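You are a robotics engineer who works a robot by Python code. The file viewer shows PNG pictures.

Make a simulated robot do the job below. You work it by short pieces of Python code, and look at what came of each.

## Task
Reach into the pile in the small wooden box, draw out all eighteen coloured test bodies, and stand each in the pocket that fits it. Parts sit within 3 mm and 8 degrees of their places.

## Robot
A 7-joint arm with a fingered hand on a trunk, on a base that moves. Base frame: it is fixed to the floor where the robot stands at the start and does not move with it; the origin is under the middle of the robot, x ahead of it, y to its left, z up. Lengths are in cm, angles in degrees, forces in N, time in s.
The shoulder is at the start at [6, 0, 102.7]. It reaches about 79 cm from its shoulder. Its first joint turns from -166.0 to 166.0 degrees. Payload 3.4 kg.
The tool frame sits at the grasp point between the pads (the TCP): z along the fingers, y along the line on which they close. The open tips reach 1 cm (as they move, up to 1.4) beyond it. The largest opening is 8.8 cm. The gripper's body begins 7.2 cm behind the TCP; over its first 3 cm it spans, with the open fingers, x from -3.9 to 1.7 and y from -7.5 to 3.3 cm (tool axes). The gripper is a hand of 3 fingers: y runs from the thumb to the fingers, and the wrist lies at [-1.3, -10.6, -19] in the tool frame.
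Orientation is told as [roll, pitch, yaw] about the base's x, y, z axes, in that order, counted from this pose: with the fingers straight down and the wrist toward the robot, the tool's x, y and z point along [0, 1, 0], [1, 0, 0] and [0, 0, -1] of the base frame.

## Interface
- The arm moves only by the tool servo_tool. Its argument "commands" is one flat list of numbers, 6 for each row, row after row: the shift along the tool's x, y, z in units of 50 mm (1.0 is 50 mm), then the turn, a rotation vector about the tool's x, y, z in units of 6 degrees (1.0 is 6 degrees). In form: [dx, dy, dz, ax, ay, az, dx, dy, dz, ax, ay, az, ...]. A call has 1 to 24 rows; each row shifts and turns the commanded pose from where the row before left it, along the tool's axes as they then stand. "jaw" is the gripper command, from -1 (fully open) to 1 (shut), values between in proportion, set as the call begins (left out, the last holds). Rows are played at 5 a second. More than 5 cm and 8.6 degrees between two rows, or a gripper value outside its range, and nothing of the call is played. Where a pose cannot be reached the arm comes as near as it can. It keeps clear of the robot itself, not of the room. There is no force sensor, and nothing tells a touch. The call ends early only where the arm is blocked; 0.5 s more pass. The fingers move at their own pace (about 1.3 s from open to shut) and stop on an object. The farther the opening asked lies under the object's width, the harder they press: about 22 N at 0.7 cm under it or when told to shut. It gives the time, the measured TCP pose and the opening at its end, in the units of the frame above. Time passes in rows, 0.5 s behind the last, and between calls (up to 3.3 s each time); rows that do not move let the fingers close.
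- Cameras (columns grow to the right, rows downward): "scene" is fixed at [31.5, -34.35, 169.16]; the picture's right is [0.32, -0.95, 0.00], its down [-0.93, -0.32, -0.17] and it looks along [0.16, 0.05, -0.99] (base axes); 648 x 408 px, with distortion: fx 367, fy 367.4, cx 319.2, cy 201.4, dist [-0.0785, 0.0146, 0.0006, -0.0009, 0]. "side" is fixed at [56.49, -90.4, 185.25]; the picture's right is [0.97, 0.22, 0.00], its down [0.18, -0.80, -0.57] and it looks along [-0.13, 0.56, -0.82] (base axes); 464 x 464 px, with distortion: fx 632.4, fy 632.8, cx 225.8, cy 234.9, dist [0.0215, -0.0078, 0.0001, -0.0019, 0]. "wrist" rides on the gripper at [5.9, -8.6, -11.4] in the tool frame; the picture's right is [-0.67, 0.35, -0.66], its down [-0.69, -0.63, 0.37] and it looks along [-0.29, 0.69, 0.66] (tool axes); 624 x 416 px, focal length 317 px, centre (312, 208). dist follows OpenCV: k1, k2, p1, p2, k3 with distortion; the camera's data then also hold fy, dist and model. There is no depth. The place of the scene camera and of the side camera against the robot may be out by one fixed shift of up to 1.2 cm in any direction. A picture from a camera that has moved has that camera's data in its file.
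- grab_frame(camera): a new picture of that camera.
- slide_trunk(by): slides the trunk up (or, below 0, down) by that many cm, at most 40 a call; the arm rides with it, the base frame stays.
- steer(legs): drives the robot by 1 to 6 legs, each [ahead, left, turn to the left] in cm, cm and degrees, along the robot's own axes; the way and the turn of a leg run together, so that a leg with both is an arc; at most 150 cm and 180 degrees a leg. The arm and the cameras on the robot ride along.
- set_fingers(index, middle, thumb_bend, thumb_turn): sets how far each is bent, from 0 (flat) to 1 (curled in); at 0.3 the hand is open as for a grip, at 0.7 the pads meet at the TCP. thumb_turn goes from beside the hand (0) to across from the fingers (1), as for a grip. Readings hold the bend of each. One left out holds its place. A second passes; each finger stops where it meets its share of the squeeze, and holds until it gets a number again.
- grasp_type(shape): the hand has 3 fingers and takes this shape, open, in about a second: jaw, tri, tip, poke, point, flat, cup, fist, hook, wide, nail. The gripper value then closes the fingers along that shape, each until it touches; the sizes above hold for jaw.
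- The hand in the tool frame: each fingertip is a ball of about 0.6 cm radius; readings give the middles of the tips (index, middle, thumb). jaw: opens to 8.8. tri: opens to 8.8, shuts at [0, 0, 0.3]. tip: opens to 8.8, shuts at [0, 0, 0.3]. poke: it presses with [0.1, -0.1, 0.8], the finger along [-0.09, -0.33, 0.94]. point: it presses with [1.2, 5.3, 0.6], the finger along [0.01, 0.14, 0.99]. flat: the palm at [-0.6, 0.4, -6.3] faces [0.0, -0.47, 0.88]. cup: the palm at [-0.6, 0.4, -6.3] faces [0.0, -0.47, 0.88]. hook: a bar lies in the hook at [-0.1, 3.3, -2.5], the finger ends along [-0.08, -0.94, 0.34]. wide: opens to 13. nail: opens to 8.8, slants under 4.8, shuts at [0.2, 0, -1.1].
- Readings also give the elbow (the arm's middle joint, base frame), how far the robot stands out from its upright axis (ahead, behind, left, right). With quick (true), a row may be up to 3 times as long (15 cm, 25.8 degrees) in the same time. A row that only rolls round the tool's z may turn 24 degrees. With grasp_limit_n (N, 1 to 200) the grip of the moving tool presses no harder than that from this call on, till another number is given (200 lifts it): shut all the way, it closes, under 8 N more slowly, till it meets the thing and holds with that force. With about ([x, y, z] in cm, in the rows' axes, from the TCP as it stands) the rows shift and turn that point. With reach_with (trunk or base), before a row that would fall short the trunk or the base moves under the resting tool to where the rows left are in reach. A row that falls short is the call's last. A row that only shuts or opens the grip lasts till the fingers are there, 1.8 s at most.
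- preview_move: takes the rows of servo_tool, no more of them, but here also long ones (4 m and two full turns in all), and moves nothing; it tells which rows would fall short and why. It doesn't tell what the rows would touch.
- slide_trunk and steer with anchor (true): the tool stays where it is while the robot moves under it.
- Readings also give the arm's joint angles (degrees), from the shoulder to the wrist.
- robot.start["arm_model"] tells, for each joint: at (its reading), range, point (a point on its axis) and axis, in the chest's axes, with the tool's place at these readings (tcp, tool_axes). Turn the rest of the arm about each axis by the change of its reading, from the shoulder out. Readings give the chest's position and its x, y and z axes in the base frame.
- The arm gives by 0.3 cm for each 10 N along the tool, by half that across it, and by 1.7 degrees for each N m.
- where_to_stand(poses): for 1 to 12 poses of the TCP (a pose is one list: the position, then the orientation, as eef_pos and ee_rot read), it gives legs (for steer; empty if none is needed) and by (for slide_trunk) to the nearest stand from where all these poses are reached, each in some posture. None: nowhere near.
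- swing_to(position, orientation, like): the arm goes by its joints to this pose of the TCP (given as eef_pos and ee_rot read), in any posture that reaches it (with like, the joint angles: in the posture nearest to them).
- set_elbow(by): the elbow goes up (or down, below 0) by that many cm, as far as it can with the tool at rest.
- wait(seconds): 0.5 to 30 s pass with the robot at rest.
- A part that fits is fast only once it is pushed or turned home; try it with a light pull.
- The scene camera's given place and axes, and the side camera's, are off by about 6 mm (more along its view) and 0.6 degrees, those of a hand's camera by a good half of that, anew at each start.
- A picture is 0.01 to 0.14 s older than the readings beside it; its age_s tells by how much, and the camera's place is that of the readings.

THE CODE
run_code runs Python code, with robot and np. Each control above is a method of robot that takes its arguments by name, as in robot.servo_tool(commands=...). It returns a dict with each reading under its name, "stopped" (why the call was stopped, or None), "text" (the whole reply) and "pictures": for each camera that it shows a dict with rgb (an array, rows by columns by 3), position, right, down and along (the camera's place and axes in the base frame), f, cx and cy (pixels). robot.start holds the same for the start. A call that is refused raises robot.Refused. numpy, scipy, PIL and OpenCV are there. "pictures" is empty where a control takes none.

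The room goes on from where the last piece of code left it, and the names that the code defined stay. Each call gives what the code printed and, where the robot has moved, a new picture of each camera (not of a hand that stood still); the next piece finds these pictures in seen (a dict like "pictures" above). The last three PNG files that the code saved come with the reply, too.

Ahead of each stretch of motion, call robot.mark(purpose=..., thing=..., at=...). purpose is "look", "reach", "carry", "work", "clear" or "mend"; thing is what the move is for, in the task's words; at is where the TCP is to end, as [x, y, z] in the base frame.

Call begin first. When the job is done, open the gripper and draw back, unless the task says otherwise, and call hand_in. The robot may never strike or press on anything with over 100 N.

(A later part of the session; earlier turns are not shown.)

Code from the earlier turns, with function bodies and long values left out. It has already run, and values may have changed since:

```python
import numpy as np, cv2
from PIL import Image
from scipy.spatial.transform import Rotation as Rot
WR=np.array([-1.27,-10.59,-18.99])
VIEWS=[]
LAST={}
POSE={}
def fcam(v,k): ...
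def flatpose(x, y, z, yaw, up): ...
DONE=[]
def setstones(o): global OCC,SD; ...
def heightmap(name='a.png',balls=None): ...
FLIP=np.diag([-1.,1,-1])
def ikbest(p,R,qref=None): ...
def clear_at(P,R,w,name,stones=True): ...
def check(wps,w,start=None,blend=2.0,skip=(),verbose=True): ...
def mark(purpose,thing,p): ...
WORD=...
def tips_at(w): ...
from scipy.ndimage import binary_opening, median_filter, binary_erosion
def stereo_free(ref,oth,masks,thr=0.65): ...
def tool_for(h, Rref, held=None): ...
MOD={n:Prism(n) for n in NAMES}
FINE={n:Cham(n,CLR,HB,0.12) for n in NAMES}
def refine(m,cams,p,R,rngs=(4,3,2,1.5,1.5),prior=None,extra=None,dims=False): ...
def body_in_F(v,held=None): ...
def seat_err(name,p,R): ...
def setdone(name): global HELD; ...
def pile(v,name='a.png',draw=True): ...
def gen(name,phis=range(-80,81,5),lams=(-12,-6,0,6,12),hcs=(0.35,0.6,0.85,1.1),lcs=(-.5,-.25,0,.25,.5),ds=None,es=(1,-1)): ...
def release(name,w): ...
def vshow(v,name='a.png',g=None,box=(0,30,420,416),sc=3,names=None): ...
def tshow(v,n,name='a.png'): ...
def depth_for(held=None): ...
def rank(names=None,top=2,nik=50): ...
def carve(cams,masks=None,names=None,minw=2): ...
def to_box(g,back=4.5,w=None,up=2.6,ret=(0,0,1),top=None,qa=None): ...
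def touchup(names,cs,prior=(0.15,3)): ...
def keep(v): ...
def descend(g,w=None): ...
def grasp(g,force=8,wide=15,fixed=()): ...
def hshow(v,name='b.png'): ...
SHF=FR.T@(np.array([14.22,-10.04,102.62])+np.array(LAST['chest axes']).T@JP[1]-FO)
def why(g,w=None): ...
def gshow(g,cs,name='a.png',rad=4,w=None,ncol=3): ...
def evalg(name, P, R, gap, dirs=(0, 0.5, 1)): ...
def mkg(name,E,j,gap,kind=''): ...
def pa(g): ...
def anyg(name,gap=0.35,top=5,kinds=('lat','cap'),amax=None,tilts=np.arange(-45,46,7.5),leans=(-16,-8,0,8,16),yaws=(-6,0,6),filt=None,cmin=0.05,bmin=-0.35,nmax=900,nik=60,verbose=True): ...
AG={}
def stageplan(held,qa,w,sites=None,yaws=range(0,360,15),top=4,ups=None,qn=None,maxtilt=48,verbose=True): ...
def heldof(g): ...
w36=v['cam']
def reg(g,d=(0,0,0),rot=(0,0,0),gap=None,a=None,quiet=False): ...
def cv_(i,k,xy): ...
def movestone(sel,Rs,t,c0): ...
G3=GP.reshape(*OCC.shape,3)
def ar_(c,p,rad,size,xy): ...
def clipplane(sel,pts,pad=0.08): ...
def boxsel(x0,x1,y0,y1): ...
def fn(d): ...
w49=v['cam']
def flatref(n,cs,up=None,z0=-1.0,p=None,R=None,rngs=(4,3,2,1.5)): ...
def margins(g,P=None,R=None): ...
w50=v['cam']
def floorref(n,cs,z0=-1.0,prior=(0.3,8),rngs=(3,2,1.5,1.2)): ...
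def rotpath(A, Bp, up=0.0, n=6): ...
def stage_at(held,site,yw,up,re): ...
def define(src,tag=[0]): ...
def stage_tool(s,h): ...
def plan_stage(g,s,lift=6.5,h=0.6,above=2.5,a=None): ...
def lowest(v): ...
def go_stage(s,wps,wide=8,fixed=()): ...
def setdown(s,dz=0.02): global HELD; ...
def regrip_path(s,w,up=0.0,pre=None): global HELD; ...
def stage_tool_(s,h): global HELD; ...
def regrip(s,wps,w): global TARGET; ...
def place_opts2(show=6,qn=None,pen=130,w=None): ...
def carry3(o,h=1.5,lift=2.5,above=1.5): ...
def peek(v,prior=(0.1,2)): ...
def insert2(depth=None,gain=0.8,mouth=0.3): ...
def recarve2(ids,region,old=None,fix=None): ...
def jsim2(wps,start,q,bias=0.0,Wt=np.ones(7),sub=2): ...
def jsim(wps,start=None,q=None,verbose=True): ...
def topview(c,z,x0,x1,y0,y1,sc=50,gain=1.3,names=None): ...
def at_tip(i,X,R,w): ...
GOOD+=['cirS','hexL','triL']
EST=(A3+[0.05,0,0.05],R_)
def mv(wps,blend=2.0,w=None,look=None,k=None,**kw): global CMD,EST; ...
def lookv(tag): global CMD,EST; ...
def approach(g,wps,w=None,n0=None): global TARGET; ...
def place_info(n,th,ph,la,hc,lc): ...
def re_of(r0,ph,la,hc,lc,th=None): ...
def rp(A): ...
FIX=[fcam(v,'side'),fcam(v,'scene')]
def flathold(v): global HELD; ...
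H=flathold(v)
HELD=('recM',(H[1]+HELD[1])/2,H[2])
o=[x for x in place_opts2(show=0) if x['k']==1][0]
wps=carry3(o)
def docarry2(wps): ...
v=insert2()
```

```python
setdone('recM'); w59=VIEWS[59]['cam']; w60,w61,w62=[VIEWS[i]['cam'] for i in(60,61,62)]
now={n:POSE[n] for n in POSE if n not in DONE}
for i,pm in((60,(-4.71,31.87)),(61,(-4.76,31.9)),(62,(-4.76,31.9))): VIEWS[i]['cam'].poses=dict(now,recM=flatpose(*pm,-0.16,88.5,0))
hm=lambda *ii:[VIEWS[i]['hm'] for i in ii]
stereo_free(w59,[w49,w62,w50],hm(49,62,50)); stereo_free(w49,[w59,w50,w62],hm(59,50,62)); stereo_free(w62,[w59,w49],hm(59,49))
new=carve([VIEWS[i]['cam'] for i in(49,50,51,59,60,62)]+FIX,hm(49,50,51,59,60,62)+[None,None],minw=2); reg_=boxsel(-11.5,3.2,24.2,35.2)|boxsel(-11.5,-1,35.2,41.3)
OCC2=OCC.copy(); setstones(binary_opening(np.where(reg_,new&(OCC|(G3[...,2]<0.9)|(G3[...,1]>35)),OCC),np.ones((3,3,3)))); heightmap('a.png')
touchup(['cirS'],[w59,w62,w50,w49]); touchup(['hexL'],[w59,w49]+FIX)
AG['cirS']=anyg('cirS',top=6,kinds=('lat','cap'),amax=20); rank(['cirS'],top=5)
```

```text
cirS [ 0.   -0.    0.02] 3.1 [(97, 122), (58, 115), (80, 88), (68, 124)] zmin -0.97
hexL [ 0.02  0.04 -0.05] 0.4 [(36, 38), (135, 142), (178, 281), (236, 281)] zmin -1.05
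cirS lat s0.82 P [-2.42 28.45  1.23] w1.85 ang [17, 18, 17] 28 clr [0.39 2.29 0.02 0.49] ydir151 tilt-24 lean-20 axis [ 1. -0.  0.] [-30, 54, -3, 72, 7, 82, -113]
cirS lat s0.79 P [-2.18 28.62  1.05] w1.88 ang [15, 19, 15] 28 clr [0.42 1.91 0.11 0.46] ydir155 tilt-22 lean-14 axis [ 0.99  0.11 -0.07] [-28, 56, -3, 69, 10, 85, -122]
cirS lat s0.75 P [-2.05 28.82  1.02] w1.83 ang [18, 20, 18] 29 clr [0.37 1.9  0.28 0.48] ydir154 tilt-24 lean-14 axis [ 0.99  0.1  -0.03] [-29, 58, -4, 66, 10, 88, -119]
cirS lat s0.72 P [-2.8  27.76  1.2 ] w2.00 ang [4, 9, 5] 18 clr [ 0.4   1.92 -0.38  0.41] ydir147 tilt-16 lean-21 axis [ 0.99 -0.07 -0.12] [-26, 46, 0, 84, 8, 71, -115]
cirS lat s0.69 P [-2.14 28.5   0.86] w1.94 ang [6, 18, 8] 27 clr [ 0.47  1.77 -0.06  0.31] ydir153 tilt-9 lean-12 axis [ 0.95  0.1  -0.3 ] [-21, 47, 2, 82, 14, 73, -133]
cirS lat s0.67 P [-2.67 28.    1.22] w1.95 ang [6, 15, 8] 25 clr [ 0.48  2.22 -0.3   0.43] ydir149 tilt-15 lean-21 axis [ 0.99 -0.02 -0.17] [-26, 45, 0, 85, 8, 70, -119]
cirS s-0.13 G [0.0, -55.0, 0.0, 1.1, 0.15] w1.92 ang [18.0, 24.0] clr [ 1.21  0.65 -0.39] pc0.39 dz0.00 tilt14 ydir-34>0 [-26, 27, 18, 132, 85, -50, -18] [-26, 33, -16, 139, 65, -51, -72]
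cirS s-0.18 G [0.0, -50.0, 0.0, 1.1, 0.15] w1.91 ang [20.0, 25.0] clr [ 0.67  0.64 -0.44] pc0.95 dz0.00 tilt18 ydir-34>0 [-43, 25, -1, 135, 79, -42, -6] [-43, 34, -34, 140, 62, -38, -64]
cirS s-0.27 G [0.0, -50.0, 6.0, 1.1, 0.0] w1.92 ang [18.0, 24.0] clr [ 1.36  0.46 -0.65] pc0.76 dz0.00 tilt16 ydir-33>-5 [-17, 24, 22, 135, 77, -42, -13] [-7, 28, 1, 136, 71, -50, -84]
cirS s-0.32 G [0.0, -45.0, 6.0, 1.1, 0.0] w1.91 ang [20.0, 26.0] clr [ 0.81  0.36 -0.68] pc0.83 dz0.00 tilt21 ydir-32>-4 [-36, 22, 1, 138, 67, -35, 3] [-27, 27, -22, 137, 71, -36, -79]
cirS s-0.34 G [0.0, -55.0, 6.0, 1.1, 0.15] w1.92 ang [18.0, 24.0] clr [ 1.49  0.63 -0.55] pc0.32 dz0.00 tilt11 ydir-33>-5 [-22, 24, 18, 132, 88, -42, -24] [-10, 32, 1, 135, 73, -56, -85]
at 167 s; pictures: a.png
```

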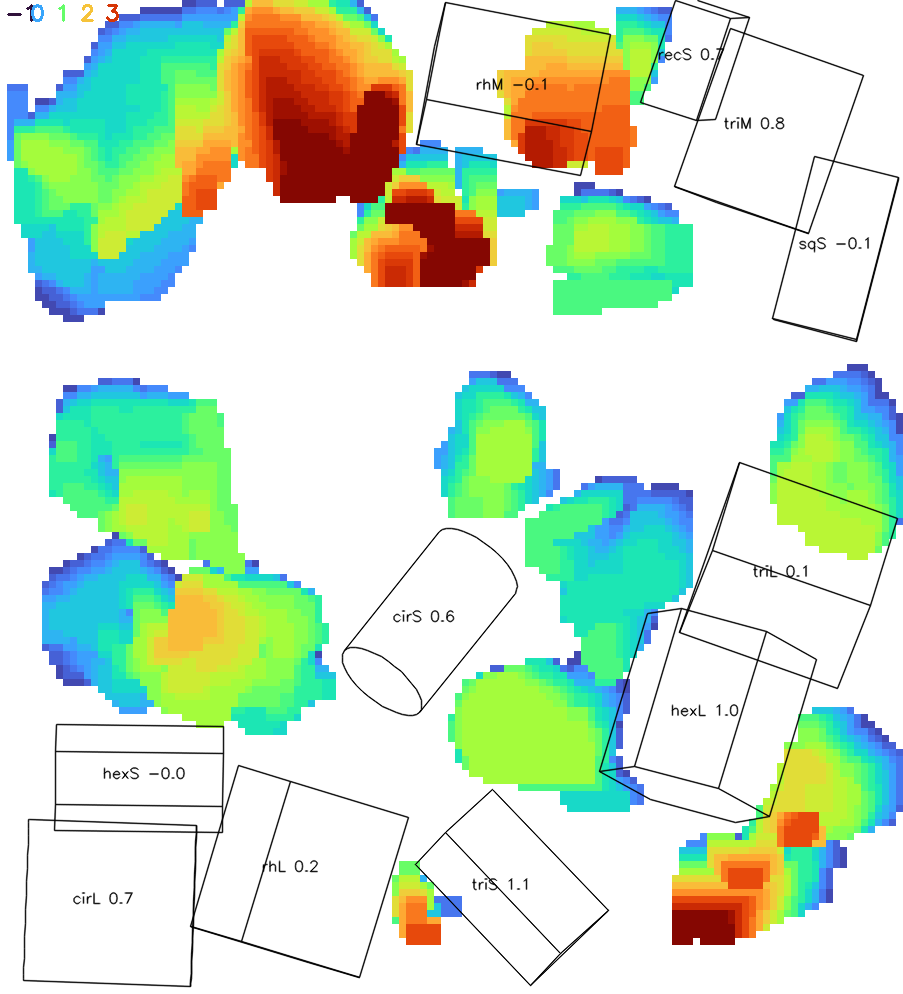

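```python
setstones(np.where(boxsel(-4.6,3,35.0,41.3),OCC2,OCC&(G3[...,2]<2.6)|(OCC&~boxsel(-9,-2,35,41.3))))
def cirgrips(n,gap=0.35,top=6,phis=range(-110,111,10),offs=(-.12,0,.12),hcs=np.arange(-1,1.01,.2),filt=None):
    p,Rb=POSE[n]; Rb=Rb if Rb[2,2]>0 else Rb@FLIP; G,P,R=gen(n,ds=np.arange(0,360,6),es=(1,),phis=phis,lams=(-6,0,6),hcs=hcs,lcs=offs); P=P@Rb.T+p; R=Rb@R
    dist=np.linalg.norm(P+R@WR-SHF,axis=1); k=(R[:,2,2]<-0.72)&(dist<55.5)&(dist>21)
    if filt is not None: k&=filt(G,P,R)
    G,P,R=G[k],P[k],R[k]; w=np.full(len(P),2*MOD[n].h[0]-0.08); cs,cb,co=clear_at(P,R,w+2*gap,n); o=np.argsort(-(np.minimum(cs,.3)*2+np.minimum(cb,.3)+np.minimum(co,.3)))[:1500]; E=evalg(n,P[o],R[o],gap); G=G[o]; out=[]; seen_=set()
    sc=np.minimum(E['clr'][:,0],.35)*2+np.minimum(E['clr'][:,1],.3)+np.minimum(E['clr'][:,2],.3)*1.5-np.abs(G[:,5])*0.8-np.abs(G[:,3])/100-np.clip(np.abs(E['C'][...,2]).max(1)-1.35,0,9)
    for j in np.argsort(-sc):
        key=tuple(np.round(Rot.from_matrix(E['R'][j]).as_rotvec()/0.2).astype(int))
        if key in seen_: continue
        seen_.add(key); qa,ca=ikbest(E['P'][j],E['R'][j])
        if ca>3: continue
        g=mkg(n,E,j,gap,'lat'); g.update(qa=qa,G=G[j],score=sc[j]); print(G[j,[2,3,4,5]].round(2),end=' '); pa(g); out.append(g)
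        if len(out)>=top: break
    return out
CG=cirgrips('cirS',top=8); why(CG[0]); gshow(CG[0],[w59,w62,w49,w50,FIX[0],FIX[1]],'a.png',3.5)
```

```text
[60.   -6.   -0.8  -0.12] cirS lat s0.51 P [-2.12 28.45  0.71] w1.93 ang [7, 20, 3] 28 clr [ 0.41  1.72 -0.19  0.26] ydir150 tilt4 lean-12 axis [ 0.87  0.05 -0.5 ] [-14, 40, 6, 94, 20, 61, -144]
[50.   -6.   -0.8  -0.12] cirS lat s0.42 P [-2.12 28.4   0.69] w1.91 ang [10, 24, 4] 32 clr [ 0.31  1.69 -0.23  0.21] ydir151 tilt14 lean-12 axis [ 0.77  0.07 -0.64] [-8, 37, 9, 101, 25, 55, -158]
[60.    0.   -0.6  -0.12] cirS lat s0.40 P [-2.26 28.32  0.79] w1.94 ang [7, 19, 1] 28 clr [ 0.3   1.88 -0.27  0.31] ydir150 tilt4 lean-18 axis [ 0.87  0.   -0.5 ] [-15, 37, 6, 99, 16, 54, -141]
[70.   -6.   -0.8  -0.12] cirS lat s0.39 P [-2.1  28.5   0.73] w1.96 ang [4, 15, 3] 24 clr [ 0.37  1.7  -0.21  0.37] ydir149 tilt-5 lean-12 axis [ 0.94  0.04 -0.34] [-19, 45, 3, 86, 16, 69, -133]
[70.   -6.   -0.4  -0.12] cirS lat s0.36 P [-2.36 28.23  0.88] w1.96 ang [4, 15, 3] 24 clr [ 0.34  1.91 -0.3   0.37] ydir152 tilt-6 lean-18 axis [ 0.94  0.04 -0.34] [-21, 42, 3, 90, 12, 64, -131]
[70.    0.   -0.8  -0.12] cirS lat s0.35 P [-2.11 28.5   0.73] w1.96 ang [3, 15, 2] 24 clr [ 0.36  1.73 -0.24  0.4 ] ydir147 tilt-5 lean-13 axis [ 0.94  0.   -0.34] [-18, 44, 3, 87, 16, 67, -132]
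[60.  -6.  -0.8  0. ] cirS lat s0.30 P [-2.11 28.38  0.61] w1.94 ang [11, 15, 4] 23 clr [ 0.47  1.6  -0.39  0.25] ydir148 tilt5 lean-7 axis [ 0.87  0.05 -0.5 ] [-11, 43, 7, 91, 23, 65, -146]
[40.   -6.   -0.8  -0.12] cirS lat s0.29 P [-2.1  28.33  0.66] w1.88 ang [13, 28, 5] 34 clr [ 0.37  1.59 -0.37  0.18] ydir150 tilt24 lean-7 axis [ 0.64  0.08 -0.76] [23, 46, 40, 104, 11, 49, -157]
   static 0.41 back 0.0 sphere 0 [-3.9  28.91 -0.01];   bodies 1.72 back 0.0 sphere 2 [-0.42 27.47  0.82];   self 0.26 back 0.0 sphere 0 [-3.9  28.91 -0.01];   stones -0.19 back 0.0 sphere 2 [-0.42 27.47  0.82]; a [-0.22  0.04  0.97]
at 167 s; pictures: a.png
```

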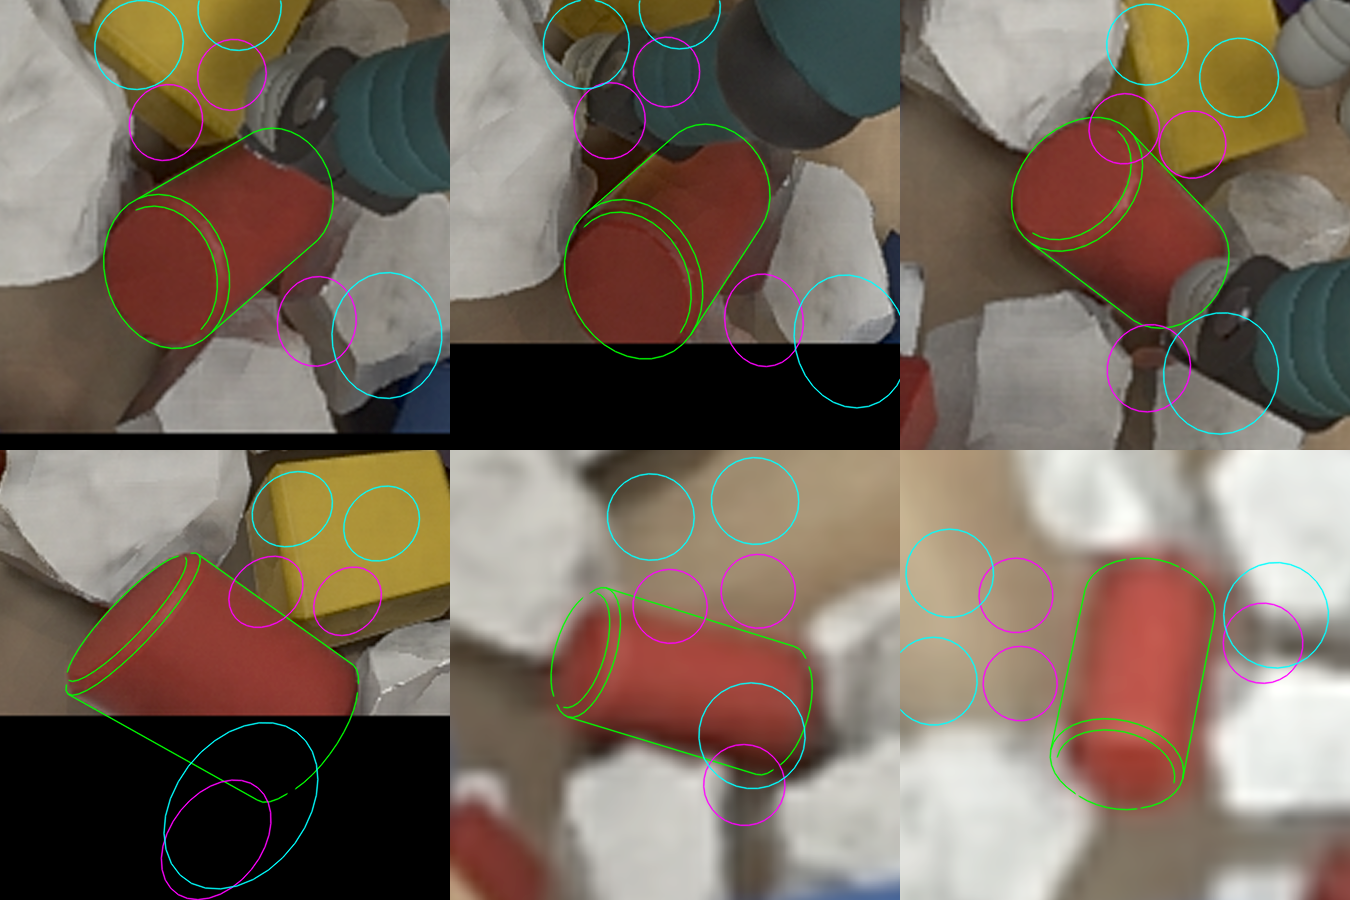

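```python
CG=cirgrips('cirS',gap=0.15,top=6,phis=range(60,101,10),offs=(-.15,-.08,0),hcs=np.arange(-1.0,-0.29,.1))
g=CG[0]; margins(g)
def shifted(g,w,tg):
    # opening w, with the thumb tg from the body
    h=dict(g); h['P']=g['P']+g['R'][:,1]*((w-g['w'])/2-tg); h['gap']=(w-g['w'])/2; return h
h=shifted(g,2.8,0.15); why(h); S=stageplan(heldof(g),g['qa'],g['w'],top=4)
wps=to_box(h,ret=(0.25,0,1),up=2.8); check(wps[:1],4.0)
```

```text
[60.   -6.   -0.7  -0.15] cirS lat s0.68 P [-2.17 28.39  0.78] w1.93 ang [6, 21, 4] 29 clr [ 0.52  1.95 -0.09  0.07] ydir150 tilt4 lean-12 axis [ 0.87  0.05 -0.5 ] [-13, 40, 6, 94, 20, 61, -144]
[70.   -6.   -0.6  -0.15] cirS lat s0.65 P [-2.25 28.39  0.82] w1.95 ang [3, 16, 4] 25 clr [ 0.34  2.02 -0.1   0.18] ydir152 tilt-6 lean-18 axis [ 0.94  0.04 -0.34] [-22, 43, 2, 89, 12, 65, -131]
[70.    0.   -0.6  -0.15] cirS lat s0.63 P [-2.25 28.39  0.82] w1.96 ang [2, 16, 3] 25 clr [ 0.34  2.04 -0.15  0.21] ydir150 tilt-5 lean-18 axis [ 0.94  0.   -0.34] [-21, 42, 3, 91, 12, 63, -130]
[70.  -6.  -0.7  0. ] cirS lat s0.58 P [-2.17 28.37  0.66] w1.96 ang [8, 11, 3] 19 clr [ 0.35  1.88 -0.21  0.15] ydir149 tilt-5 lean-12 axis [ 0.94  0.04 -0.34] [-18, 45, 3, 86, 16, 68, -133]
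[60.   -6.   -0.7  -0.15] cirS lat s0.53 P [-2.14 28.37  0.79] w1.93 ang [6, 21, 4] 29 clr [ 0.67  1.82 -0.19  0.07] ydir148 tilt5 lean-7 axis [ 0.87  0.05 -0.5 ] [-11, 43, 7, 92, 23, 65, -146]
[70.   0.  -0.6  0. ] cirS lat s0.52 P [-2.23 28.3   0.7 ] w1.97 ang [7, 10, 2] 19 clr [ 0.38  1.95 -0.32  0.18] ydir147 tilt-5 lean-13 axis [ 0.94  0.   -0.34] [-18, 44, 4, 88, 16, 67, -132]
w1.93 ang [ 6. 21.  4.] margin +x-x+z-z [1.  0.3 0.6 0.1] balls in body [[0.94, 1.31, -0.09], [1.42, 0.77, -1.31], [-1.01, -1.26, -0.68]] dy 0.16
   static 0.40 back 0.0 sphere 0 [-4.28 29.04 -0.02];   bodies 1.93 back 0.0 sphere 2 [-0.63 27.5   0.85];   self 0.10 back 0.0 sphere 2 [-0.63 27.5   0.85];   stones -0.12 back 0.0 sphere 5 [-6.21 29.77  1.72]; a [-0.22  0.04  0.97]
586 (9.6, 11.6) yaw 180 up -43 c0.8 tip0.11 ydir 93>93>-5 G [90.0, 55.0, -6.0, 0.9, -0.15] ang [23, 29] tip0.34 c1.0 pc0.6 [41, 46, 34, 101, 38, 33, -154] [62, 58, 53, 106, 23, 27, -152] [54, 46, 4, 115, 79, 65, -94]
657 (9.6, -11.6) yaw 105 up -43 c0.8 tip0.11 ydir 18>18>-5 G [90.0, 55.0, -6.0, 0.9, -0.15] ang [23, 29] tip0.34 c0.8 pc0.6 [-11, 50, -46, 105, 119, 31, -146] [-23, 58, -57, 114, 143, 42, -157] [30, 49, -21, 115, 92, 80, -95]
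667 (9.6, 11.6) yaw 165 up -43 c0.8 tip0.11 ydir 78>78>-5 G [90.0, 55.0, -6.0, 0.9, -0.15] ang [23, 29] tip0.34 c1.0 pc0.6 [51, 48, 46, 109, 32, 14, -139] [68, 62, 61, 116, 7, 7, -130] [54, 46, 4, 115, 79, 65, -94]
689 (9.6, 11.6) yaw 135 up -43 c0.8 tip0.11 ydir 48>48>-5 G [90.0, 55.0, -6.0, 0.9, -0.15] ang [23, 29] tip0.34 c1.0 pc0.6 [-47, 50, -56, 118, 125, 42, -153] [-61, 67, -67, 126, 146, 57, -153] [20, 53, -32, 115, 98, 88, -94]
transit up,d4,pw (12, 0, 1) clear 1.3 len 28 zmax 13.0
{'static': '0.42@0/180 s0', 'bodies': '-0.14@0/180 s2', 'stones': '2.64@179/180 s0'}
jsim step 7 travel [15, 60, 56, 51, 14, 38, 211] end [-25, 33, -7, 97, 27, 67, -147] margin 12 |q6|min 67 arm clr 2.0 elbow [-23.  18.  43.]
every row is in reach
{'static': '0.33@0/15 s0', 'bodies': '0.44@0/15 s2', 'stones': '11.65@2/15 s19'}
at 167 s; pictures: scene, wrist, side
```

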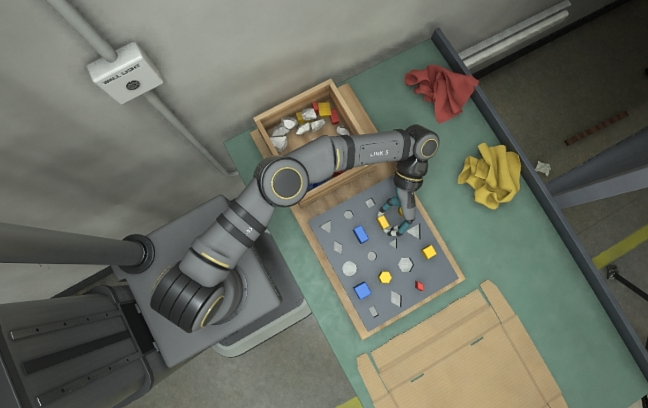

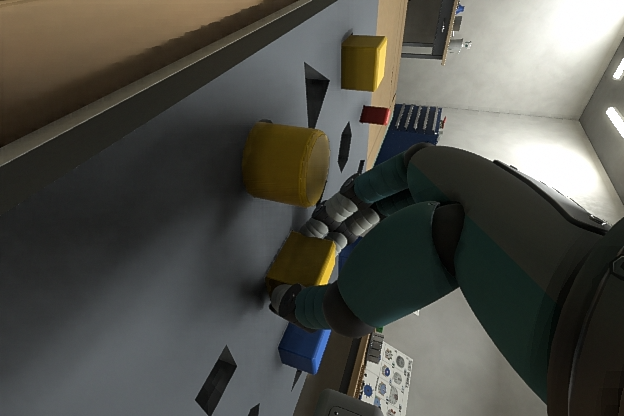

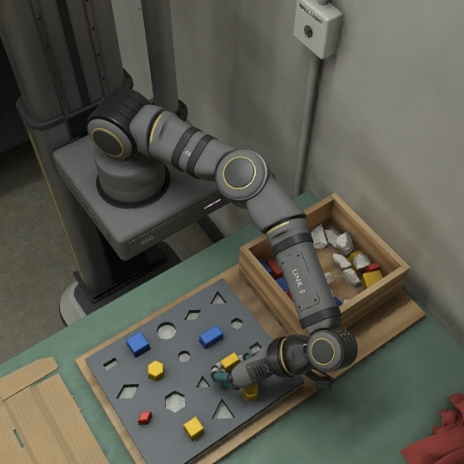

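```python
g=CG[1]; margins(g); h=shifted(g,2.7,0.17); why(h); S=stageplan(heldof(g),g['qa'],g['w'],top=5,qn=np.array([-20,40,0,100,0,60,30.]))
wps=to_box(h,ret=(0.25,0,1),up=2.8); c=check(wps[:1],4.0)
if c>0.2 and jsim.cl>1:
    GOOD.remove('cirS'); release('recM',4.0); v=approach(h,wps,w=2.7); w71=v['cam']; vshow(v,g=h)
```

```text
w1.95 ang [ 3. 16.  4.] margin +x-x+z-z [1.  0.4 0.5 0.1] balls in body [[0.89, 1.35, 0.03], [1.26, 1.01, -1.29], [-0.87, -1.36, -0.54]] dy 0.11
   static 0.22 back 0.0 sphere 1 [-3.6  30.09 -0.2 ];   bodies 2.02 back 0.0 sphere 2 [-0.7  27.49  1.08];   self 0.12 back 0.0 sphere 2 [-0.7  27.49  1.08];   stones -0.20 back 0.0 sphere 5 [-6.17 29.97  1.5 ]; a [-0.21  0.24  0.95]
632 (9.6, 11.6) yaw 180 up -36 c0.9 tip0.24 ydir 92>93>-5 G [90.0, 55.0, -6.0, 0.9, -0.15] ang [23, 29] tip0.34 c1.0 pc0.6 [18, 44, 6, 92, 51, 49, -148] [62, 58, 53, 106, 23, 27, -152] [54, 46, 4, 115, 79, 65, -94]
699 (9.6, 11.6) yaw 165 up -36 c1.0 tip0.24 ydir 77>78>-5 G [90.0, 55.0, -6.0, 0.9, -0.15] ang [23, 29] tip0.34 c1.0 pc0.6 [29, 41, 20, 101, 49, 32, -139] [68, 62, 61, 116, 7, 7, -130] [54, 46, 4, 115, 79, 65, -94]
713 (9.6, -11.6) yaw 105 up -36 c1.0 tip0.24 ydir 17>18>-5 G [90.0, 55.0, -6.0, 0.9, -0.15] ang [23, 29] tip0.34 c0.8 pc0.6 [5, 44, -31, 100, 97, 29, -130] [-23, 58, -57, 114, 143, 42, -157] [30, 49, -21, 115, 92, 80, -95]
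734 (9.6, 11.6) yaw 135 up -36 c1.0 tip0.24 ydir 47>48>-5 G [90.0, 55.0, -6.0, 0.9, -0.15] ang [23, 29] tip0.34 c1.0 pc0.6 [-33, 43, -45, 113, 107, 39, -141] [-61, 67, -67, 126, 146, 57, -153] [20, 53, -32, 115, 98, 88, -94]
783 (9.6, 11.6) yaw 30 up -36 c0.7 tip0.24 ydir -58>-57>-5 G [90.0, 55.0, -6.0, 0.9, -0.15] ang [23, 29] tip0.34 c1.0 pc0.6 [-19, 50, -7, 80, -40, 63, 89] [-17, 67, 1, 56, -50, 85, 82] [42, 46, -9, 115, 85, 72, -95]
transit up,d4,pw (12, 0, 0.7) clear 2.1 len 28 zmax 13.0
{'static': '0.42@0/175 s0', 'bodies': '-0.19@0/175 s2', 'stones': '2.46@174/175 s3'}
jsim step 7 travel [16, 56, 50, 44, 13, 35, 199] end [-36, 37, -14, 91, 22, 71, -135] margin 12 |q6|min 71 arm clr 2.0 elbow [-23.  21.  42.]
every row is in reach
{'static': '0.33@0/15 s0', 'bodies': '0.44@0/15 s2', 'stones': '11.65@2/15 s19'}
open 3.81 168.0
rows 2 t 169.0 at [4.52 6.59 5.86] err [ 0.08 -0.12  0.07] deg 0.25 w 3.84 q [-28, 78, -61, 49, 18, 102, 55]
rows 31 t 176.3 at [-3.51 29.6   5.22] err [-0.12  0.04  0.2 ] deg 0.34 w 2.66 q [-30, 36, -6, 91, 17, 70, -132]
loc n=272/355 F [-3.44 29.65  5.26] vs reading [0.13 0.05 0.05] sd [0.02 0.01 0.01]
view 71 true-est [-0.05  0.08  0.24] true-CMD [-0.03  0.12  0.22]
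at 176 s; pictures: scene, wrist, side, a.png
```

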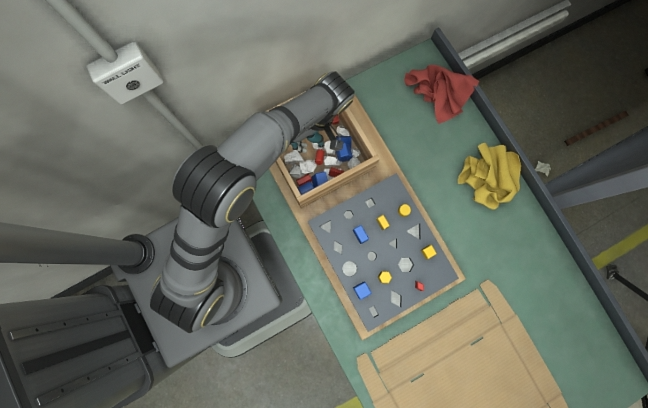

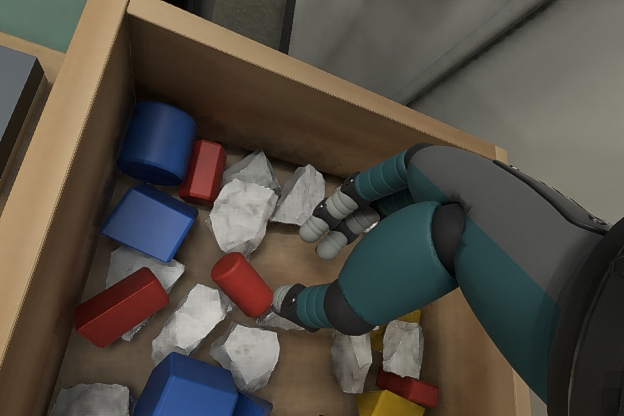

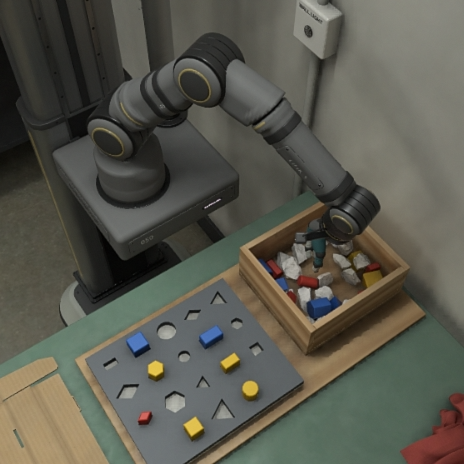

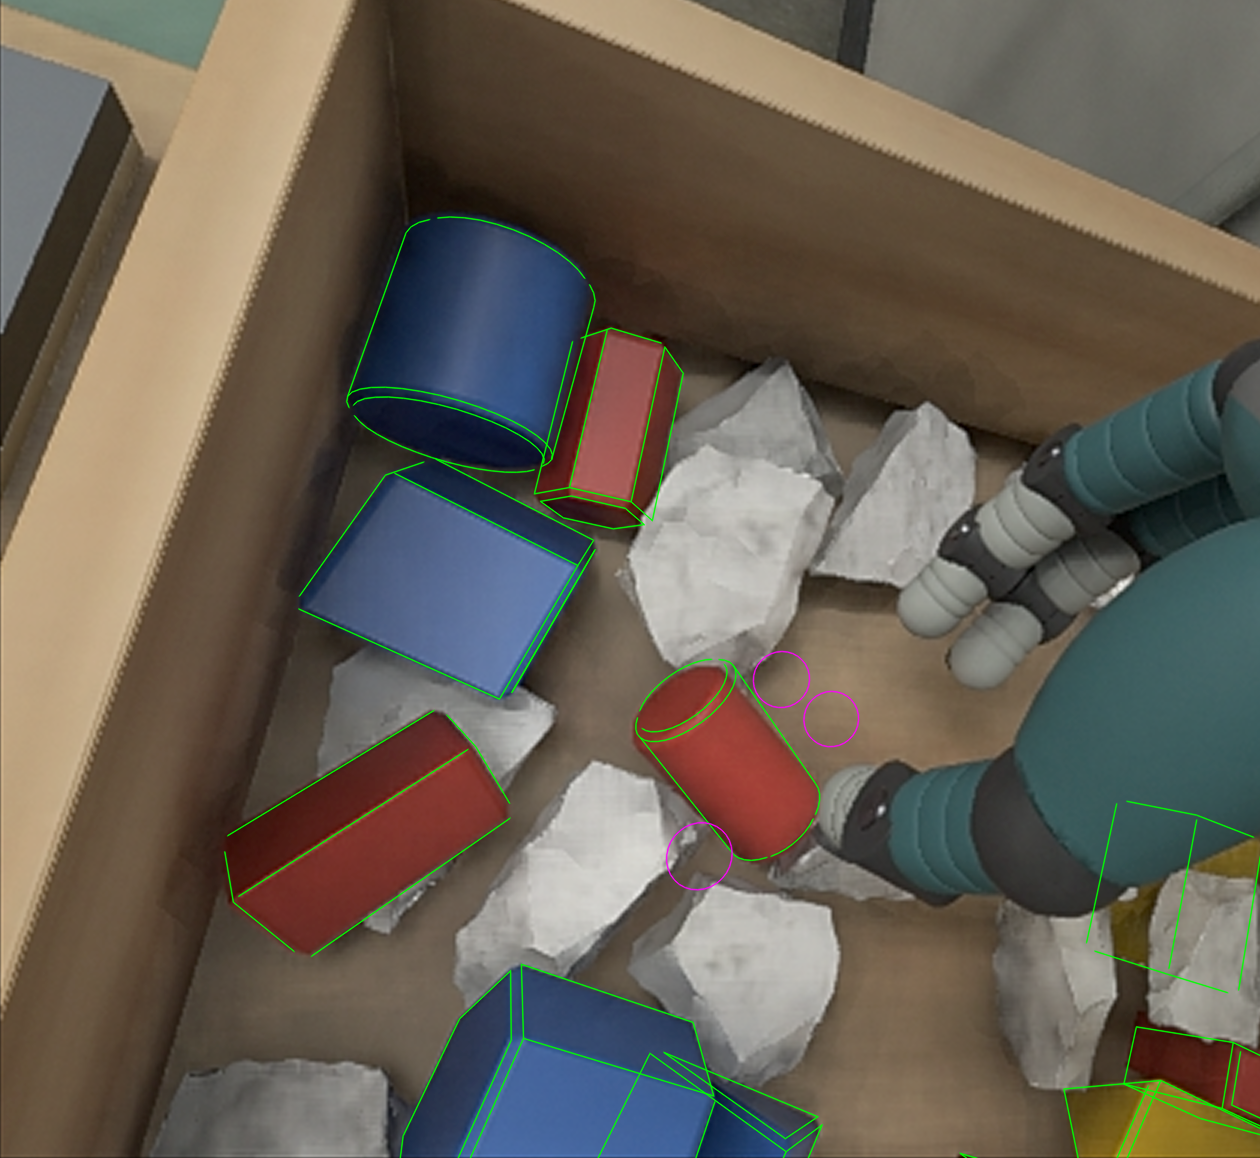

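```python
touchup(['cirS'],[w71,w59,w50,w49]); touchup(['triS','hexL'],[w71,w49]+FIX[:1]); flatref('rhL',[w71,w49,w36,w59]); flatref('cirL',[w71,w36,w59]); flatref('hexS',[w71,w59,w49]); keep(v)
stereo_free(w71,[w59,w49,w50],hm(59,49,50))
def addview(i,others=()):
    new=carve([VIEWS[j]['cam'] for j in (i,)+tuple(others)]+FIX,hm(i,*others)+[None,None],minw=0); setstones(binary_opening(OCC&new,np.ones((3,3,3))))
OCC3=OCC.copy(); addview(71); heightmap('a.png'); g=reg(g); h=shifted(g,2.7,0.17); why(h)
Image.fromarray(np.hstack([topview(c,0.7,-6,3,24,32,sc=60) for c in [w71,w59,w49]])).save('b.png')
```

```text
cirS [-0.    0.   -0.02] 1.4 [(56, 126), (101, 124), (80, 88), (73, 124)] zmin -0.98
triS [-0.01 -0.04  0.07] 0.2 [(130, 141), (47, 166), (40, 202)] zmin 0.37
hexL [-0.01 -0.02  0.02] 0.3 [(152, 156), (137, 142), (184, 281)] zmin -1.03
rhL [-5.28 22.56  0.19] moved [-0.01  0.02 -0.02] axis [-0.3  -0.95  0.  ] [(154, 239), (61, 242), (59, 171), (30, 43)]
cirL [-9.38 21.85  0.73] moved [-0.06 -0.03  0.  ] axis [ 1.   -0.01  0.  ] [(89, 124), (34, 124), (3, 32)]
hexS [-8.69 24.53 -0.01] moved [-0.   -0.01  0.  ] axis [ 1.   -0.01  0.  ] [(147, 208), (104, 156), (93, 165)]
cirS lat s0.75 P [-2.25 28.39  0.81] w1.95 ang [3, 16, 4] 25 clr [ 0.33  2.02 -0.1   0.18] ydir152 tilt-6 lean-18 axis [ 0.94  0.04 -0.34] [-22, 43, 2, 89, 12, 65, -131]
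   static 0.21 back 0.0 sphere 1 [-3.6  30.1  -0.21];   bodies 2.02 back 0.0 sphere 2 [-0.7  27.49  1.07];   self 0.12 back 0.0 sphere 2 [-0.7  27.49  1.07];   stones -0.21 back 0.0 sphere 5 [-6.17 29.98  1.49]; a [-0.22  0.24  0.95]
at 176 s; pictures: a.png, b.png
```

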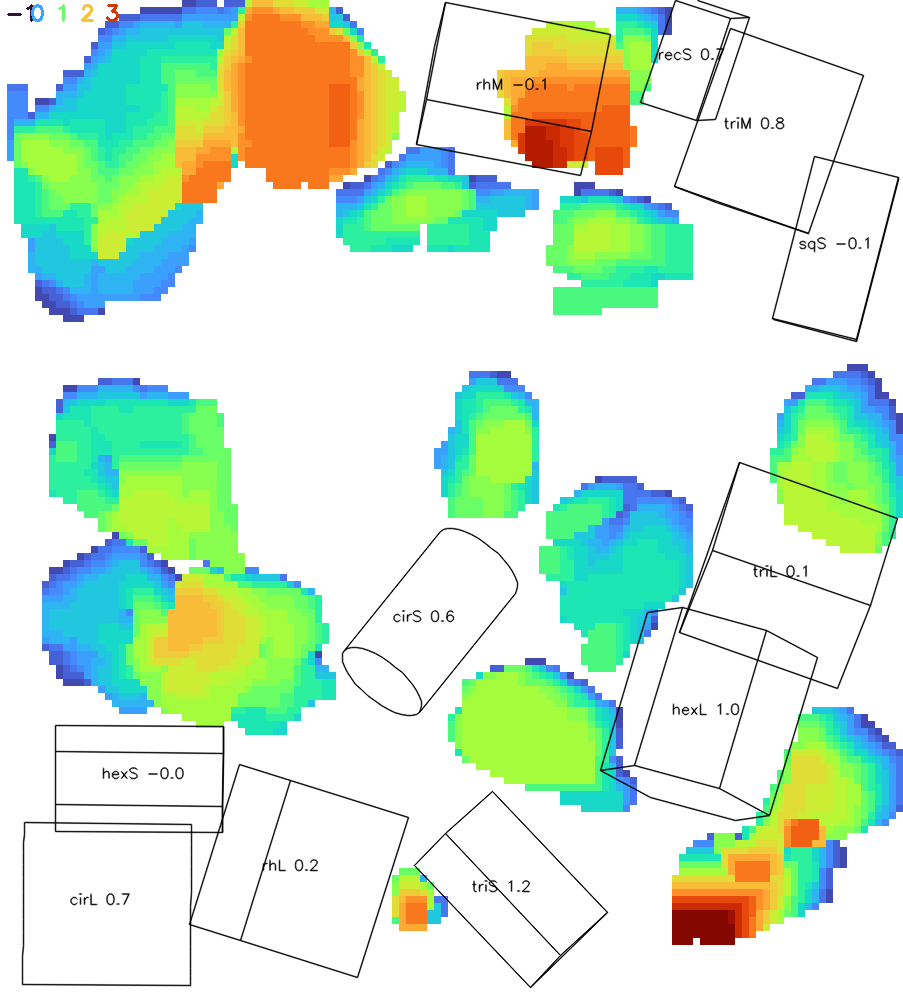

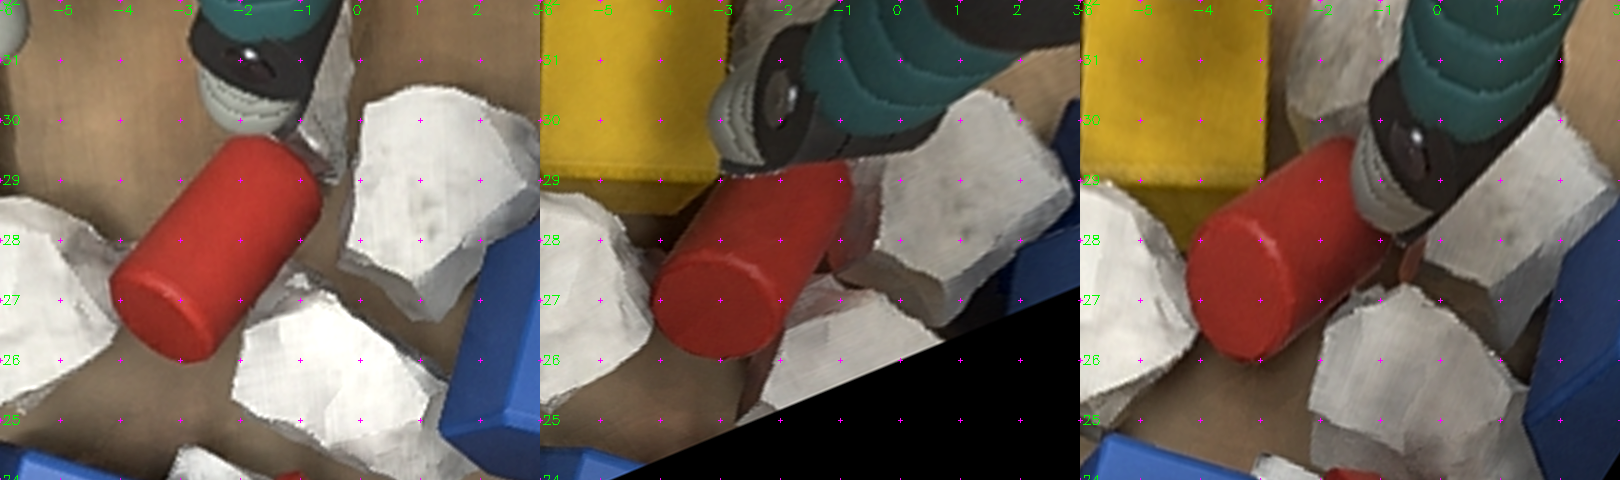

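```python
g=reg(g,rot=(-5,0,0),d=(-0.03,0,0.06)); margins(g); h=shifted(g,2.6,0.18); why(h)
v=descend(h,w=2.6); margins(g,*EST)
```

```text
cirS lat s0.90 P [-2.2  28.39  0.76] w1.96 ang [5, 14, 4] 23 clr [ 0.42  1.93 -0.14  0.15] ydir151 tilt-6 lean-13 axis [ 0.94  0.07 -0.34] [-22, 43, 2, 89, 12, 65, -131]
w1.96 ang [ 5. 14.  4.] margin +x-x+z-z [1.  0.4 0.4 0.1] balls in body [[1.0, 1.27, 0.03], [1.34, 0.91, -1.3], [-1.05, -1.23, -0.64]] dy 0.13
   static 0.36 back 0.0 sphere 1 [-3.5  30.1  -0.06];   bodies 1.92 back 0.0 sphere 2 [-0.63 27.46  0.86];   self 0.13 back 0.0 sphere 2 [-0.63 27.46  0.86];   stones -0.14 back 0.0 sphere 2 [-0.63 27.46  0.86]; a [-0.14  0.2   0.97]
{'static': '0.36@19/20 s1', 'bodies': '1.92@19/20 s2', 'stones': '-0.14@19/20 s2'}
rows 4 t 177.7 at [-2.28 28.54  0.83] err [0.04 0.09 0.1 ] deg 0.56 w 2.67 q [-26, 45, -6, 86, 21, 70, -139]
loc n=222/302 F [-2.24 28.51  0.74] vs reading [ 0.15  0.03 -0.02] sd [0.01 0.01 0.02]
view 72 true-est [0.07 0.05 0.01] true-CMD [0.06 0.09 0.08]
off plan [-0.08 -0.04 -0.01] 0.5 deg
tips [[0.51, 1.88, 0.29], [-0.84, 1.93, 0.36], [-0.03, -2.05, 0.39]]
w1.95 ang [ 5. 16.  5.] margin +x-x+z-z [1.  0.3 0.5 0.1] balls in body [[1.02, 1.25, -0.04], [1.36, 0.88, -1.36], [-1.02, -1.26, -0.72]] dy 0.15
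at 178 s; pictures: scene, wrist, side, a.png
```

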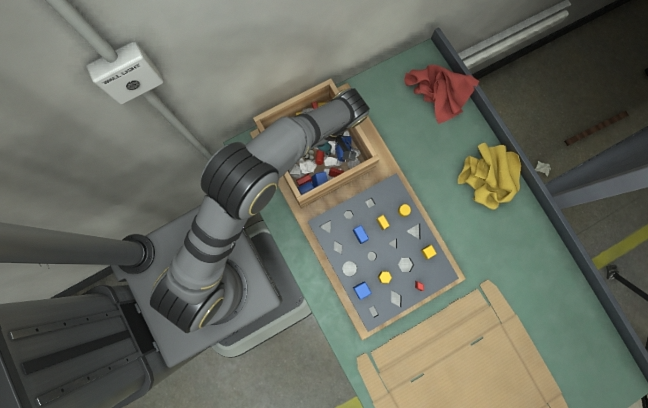

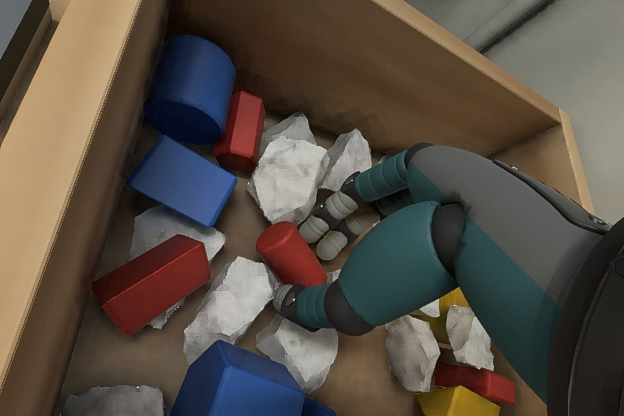

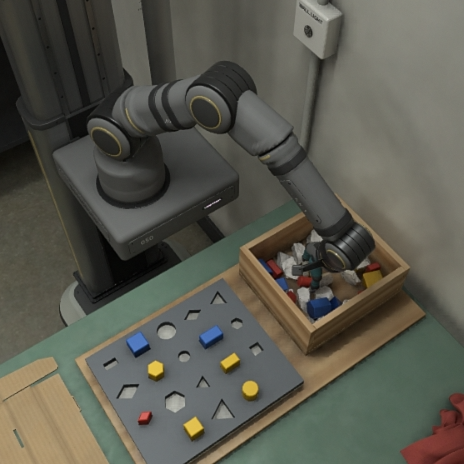

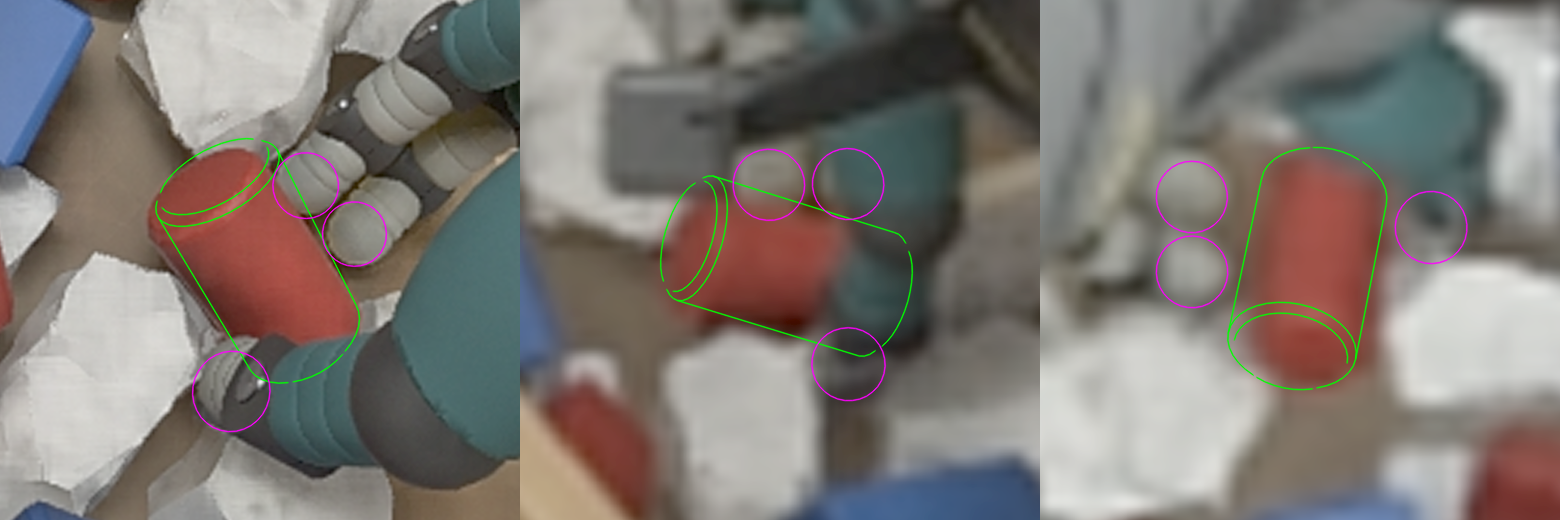

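```python
p,R,sc=refine(MOD['cirS'],[v['cam'],fcam(v,'side'),fcam(v,'scene')],*POSE['cirS'],rngs=(5,4,3,2,1.5),prior=(0.4,10),extra=lambda p,R:np.array([((FINE['cirS'].V@R[2]+p[2]).min()+1.0)*30])); print(p-POSE['cirS'][0],R[:,2],sc); POSE['cirS']=(p,R)
def offaxis(n,P,R):
    p,Rb=POSE[n]; T=(tips_at(2*MOD[n].h[0])@R.T+P-p)@Rb; f=T[:2,:2].mean(0); t=T[2,:2]; o=abs(f[0]*t[1]-f[1]*t[0])/np.linalg.norm(f-t); print('off axis %.2f'%o,'axial',T[:,2],'tips z',(tips_at(2)@R.T+P)[:,2]); return o
offaxis('cirS',*EST); margins(g,*EST); tshow(v,'cirS')
```

```text
[ 0.09 -0.02 -0.08] [-0.52 -0.78  0.36] [(74, 124), (66, 126), (56, 126)]
off axis 0.15 axial [-0.08 -1.43 -0.56] tips z [0.15 0.02 0.8 ]
w1.96 ang [ 0. 14.  4.] margin +x-x+z-z [1.  0.3 0.5 0.1] balls in body [[0.64, 1.49, -0.08], [0.99, 1.28, -1.43], [-0.53, -1.53, -0.56]] dy 0.06
tips [[0.51, 1.88, 0.29], [-0.84, 1.93, 0.36], [-0.03, -2.05, 0.39]]
at 178 s; pictures: a.png
```

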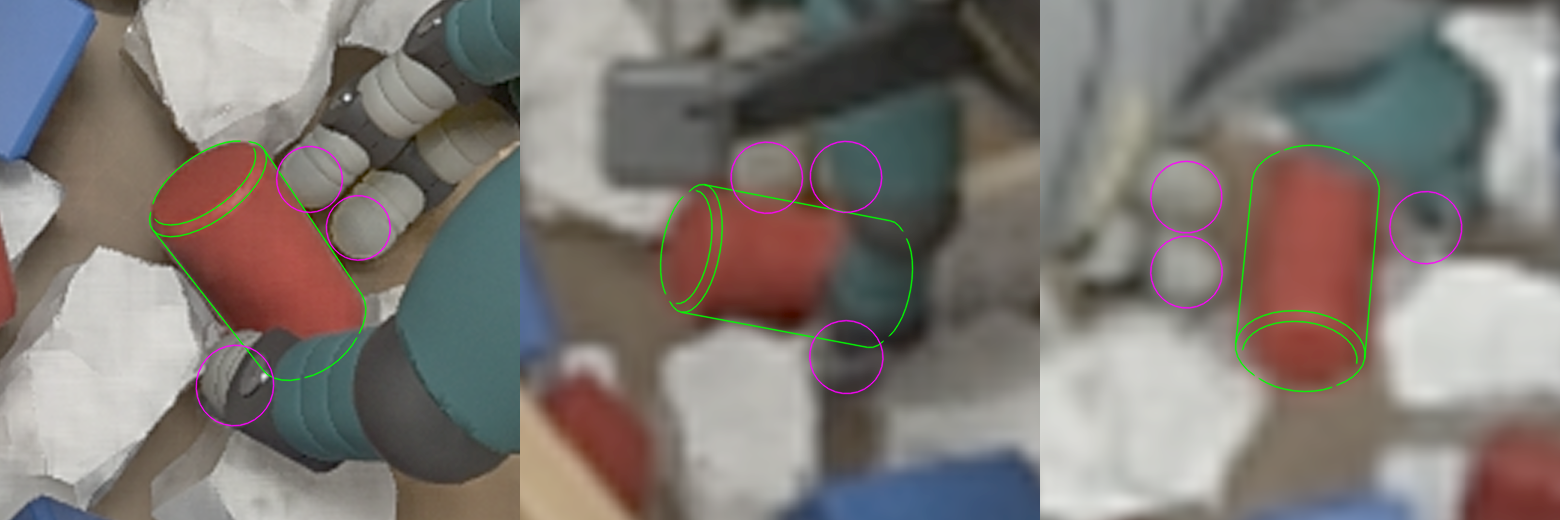

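```python
g['T']=POSE['cirS'][1]; v=grasp(g,force=6,wide=10,fixed=['side','scene']); POSE['cirS']=body_in_F(v); offaxis('cirS',*EST)
S=stageplan(HELD,np.array(LAST['joint angles']),LAST['width'],top=10,qn=np.array([-20,40,0,100,0,60,30.]))
```

```text
grip t 179.0 w 1.71 [[0.5, 1.32, 0.3], [-0.91, 1.42, 0.35], [0.06, -1.54, 0.13]] [0.64, 0.63, 0.62, 1.0]
loc n=222/296 F [-2.21 28.48  0.71] vs reading [ 0.17  0.02 -0.02] sd [0.01 0.01 0.02]
view 73 true-est [ 0.03 -0.03 -0.03] true-CMD [0.1  0.06 0.05]
inhand [ 0.61 -0.06  0.09] shift [ 0.03  0.05 -0.14] rot [-19.49   3.16   1.7 ] [(85, 124), (53, 126), (86, 124)] gaps [ 0.12  0.05 -0.14]
tips in body [[-0.04, 1.73, -0.29], [0.41, 1.61, -1.61], [-0.03, -1.48, -0.52]] axis in tool [ 0.95 -0.07 -0.32] tips [[0.5, 1.32, 0.3], [-0.91, 1.42, 0.35], [0.06, -1.54, 0.13]]
off axis 0.03 axial [-0.28 -1.61 -0.51] tips z [ 0.13 -0.01  0.78]
636 (9.6, 11.6) yaw 180 up -3 c1.0 tip0.22 ydir 86>93>-5 G [90.0, 55.0, -6.0, 0.9, -0.15] ang [23, 29] tip0.34 c1.0 pc0.6 [18, 44, 6, 93, 54, 47, -145] [62, 58, 53, 106, 23, 27, -152] [54, 46, 4, 115, 79, 65, -94]
707 (9.6, 11.6) yaw 165 up -3 c1.1 tip0.22 ydir 71>78>-5 G [90.0, 55.0, -6.0, 0.9, -0.15] ang [23, 29] tip0.34 c1.0 pc0.6 [16, 39, 5, 102, 67, 36, -144] [68, 62, 61, 116, 7, 7, -131] [54, 46, 4, 115, 79, 65, -94]
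710 (9.6, -11.6) yaw 105 up -3 c1.1 tip0.22 ydir 11>18>-5 G [90.0, 55.0, -6.0, 0.9, -0.15] ang [23, 29] tip0.34 c0.8 pc0.6 [-5, 50, -44, 101, 107, 34, -125] [-23, 58, -57, 114, 143, 42, -157] [30, 49, -21, 115, 92, 80, -95]
728 (9.6, 11.6) yaw 135 up -3 c1.1 tip0.22 ydir 41>48>-5 G [90.0, 55.0, -6.0, 0.9, -0.15] ang [23, 29] tip0.34 c1.0 pc0.6 [-34, 43, -45, 113, 112, 38, -139] [-61, 67, -67, 126, 146, 57, -153] [20, 53, -32, 115, 98, 88, -94]
798 (9.6, 11.6) yaw 30 up -3 c0.5 tip0.22 ydir -64>-57>-5 G [90.0, 55.0, -6.0, 0.9, -0.15] ang [23, 29] tip0.34 c1.0 pc0.6 [-19, 52, -7, 78, -39, 66, 95] [-17, 67, 1, 55, -50, 85, 82] [42, 46, -9, 115, 85, 72, -95]
833 (9.6, 11.6) yaw 105 up -3 c1.0 tip0.22 ydir 11>11>109 G [90.0, -45.0, -6.0, 0.7, 0.3] ang [27, 33] tip0.33 c1.0 pc0.3 [-53, 51, -57, 115, 118, 20, -106] [19, 51, -6, 95, 87, 59, -84] [41, 41, -5, 111, 59, 74, 150]
838 (9.6, 11.6) yaw 120 up -3 c1.1 tip0.22 ydir 26>26>109 G [90.0, -45.0, -6.0, 0.7, 0.3] ang [27, 33] tip0.33 c0.3 pc0.3 [-29, 37, -34, 116, 125, 20, -142] [21, 59, -2, 78, 70, 68, -77] [41, 41, -5, 111, 59, 74, 150]
845 (9.6, -11.6) yaw 60 up -3 c1.1 tip0.22 ydir -34>-27>-5 G [90.0, 55.0, -6.0, 0.9, -0.15] ang [23, 29] tip0.34 c0.2 pc0.6 [12, 42, -7, 96, -70, 23, 75] [2, 46, -10, 96, -86, 34, 84] [54, 46, 4, 115, 79, 65, -94]
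872 (9.6, -11.6) yaw 90 up -3 c1.1 tip0.22 ydir -4>-4>109 G [90.0, -45.0, -6.0, 0.7, 0.3] ang [27, 33] tip0.33 c1.2 pc0.3 [-2, 45, -34, 102, 109, 16, -119] [48, 66, 2, 65, 68, 65, -68] [41, 41, -5, 111, 59, 74, 150]
873 (9.6, 11.6) yaw 240 up -3 c1.1 tip0.22 ydir 146>153>10 G [90.0, 55.0, -6.0, 0.9, -0.15] ang [23, 29] tip0.34 c0.6 pc0.4 [21, 72, 28, 44, 6, 94, -157] [36, 89, 69, 40, -26, 102, -162] [46, 51, -2, 101, 69, 75, -88]
at 179 s; pictures: scene, wrist, side, a.png
```

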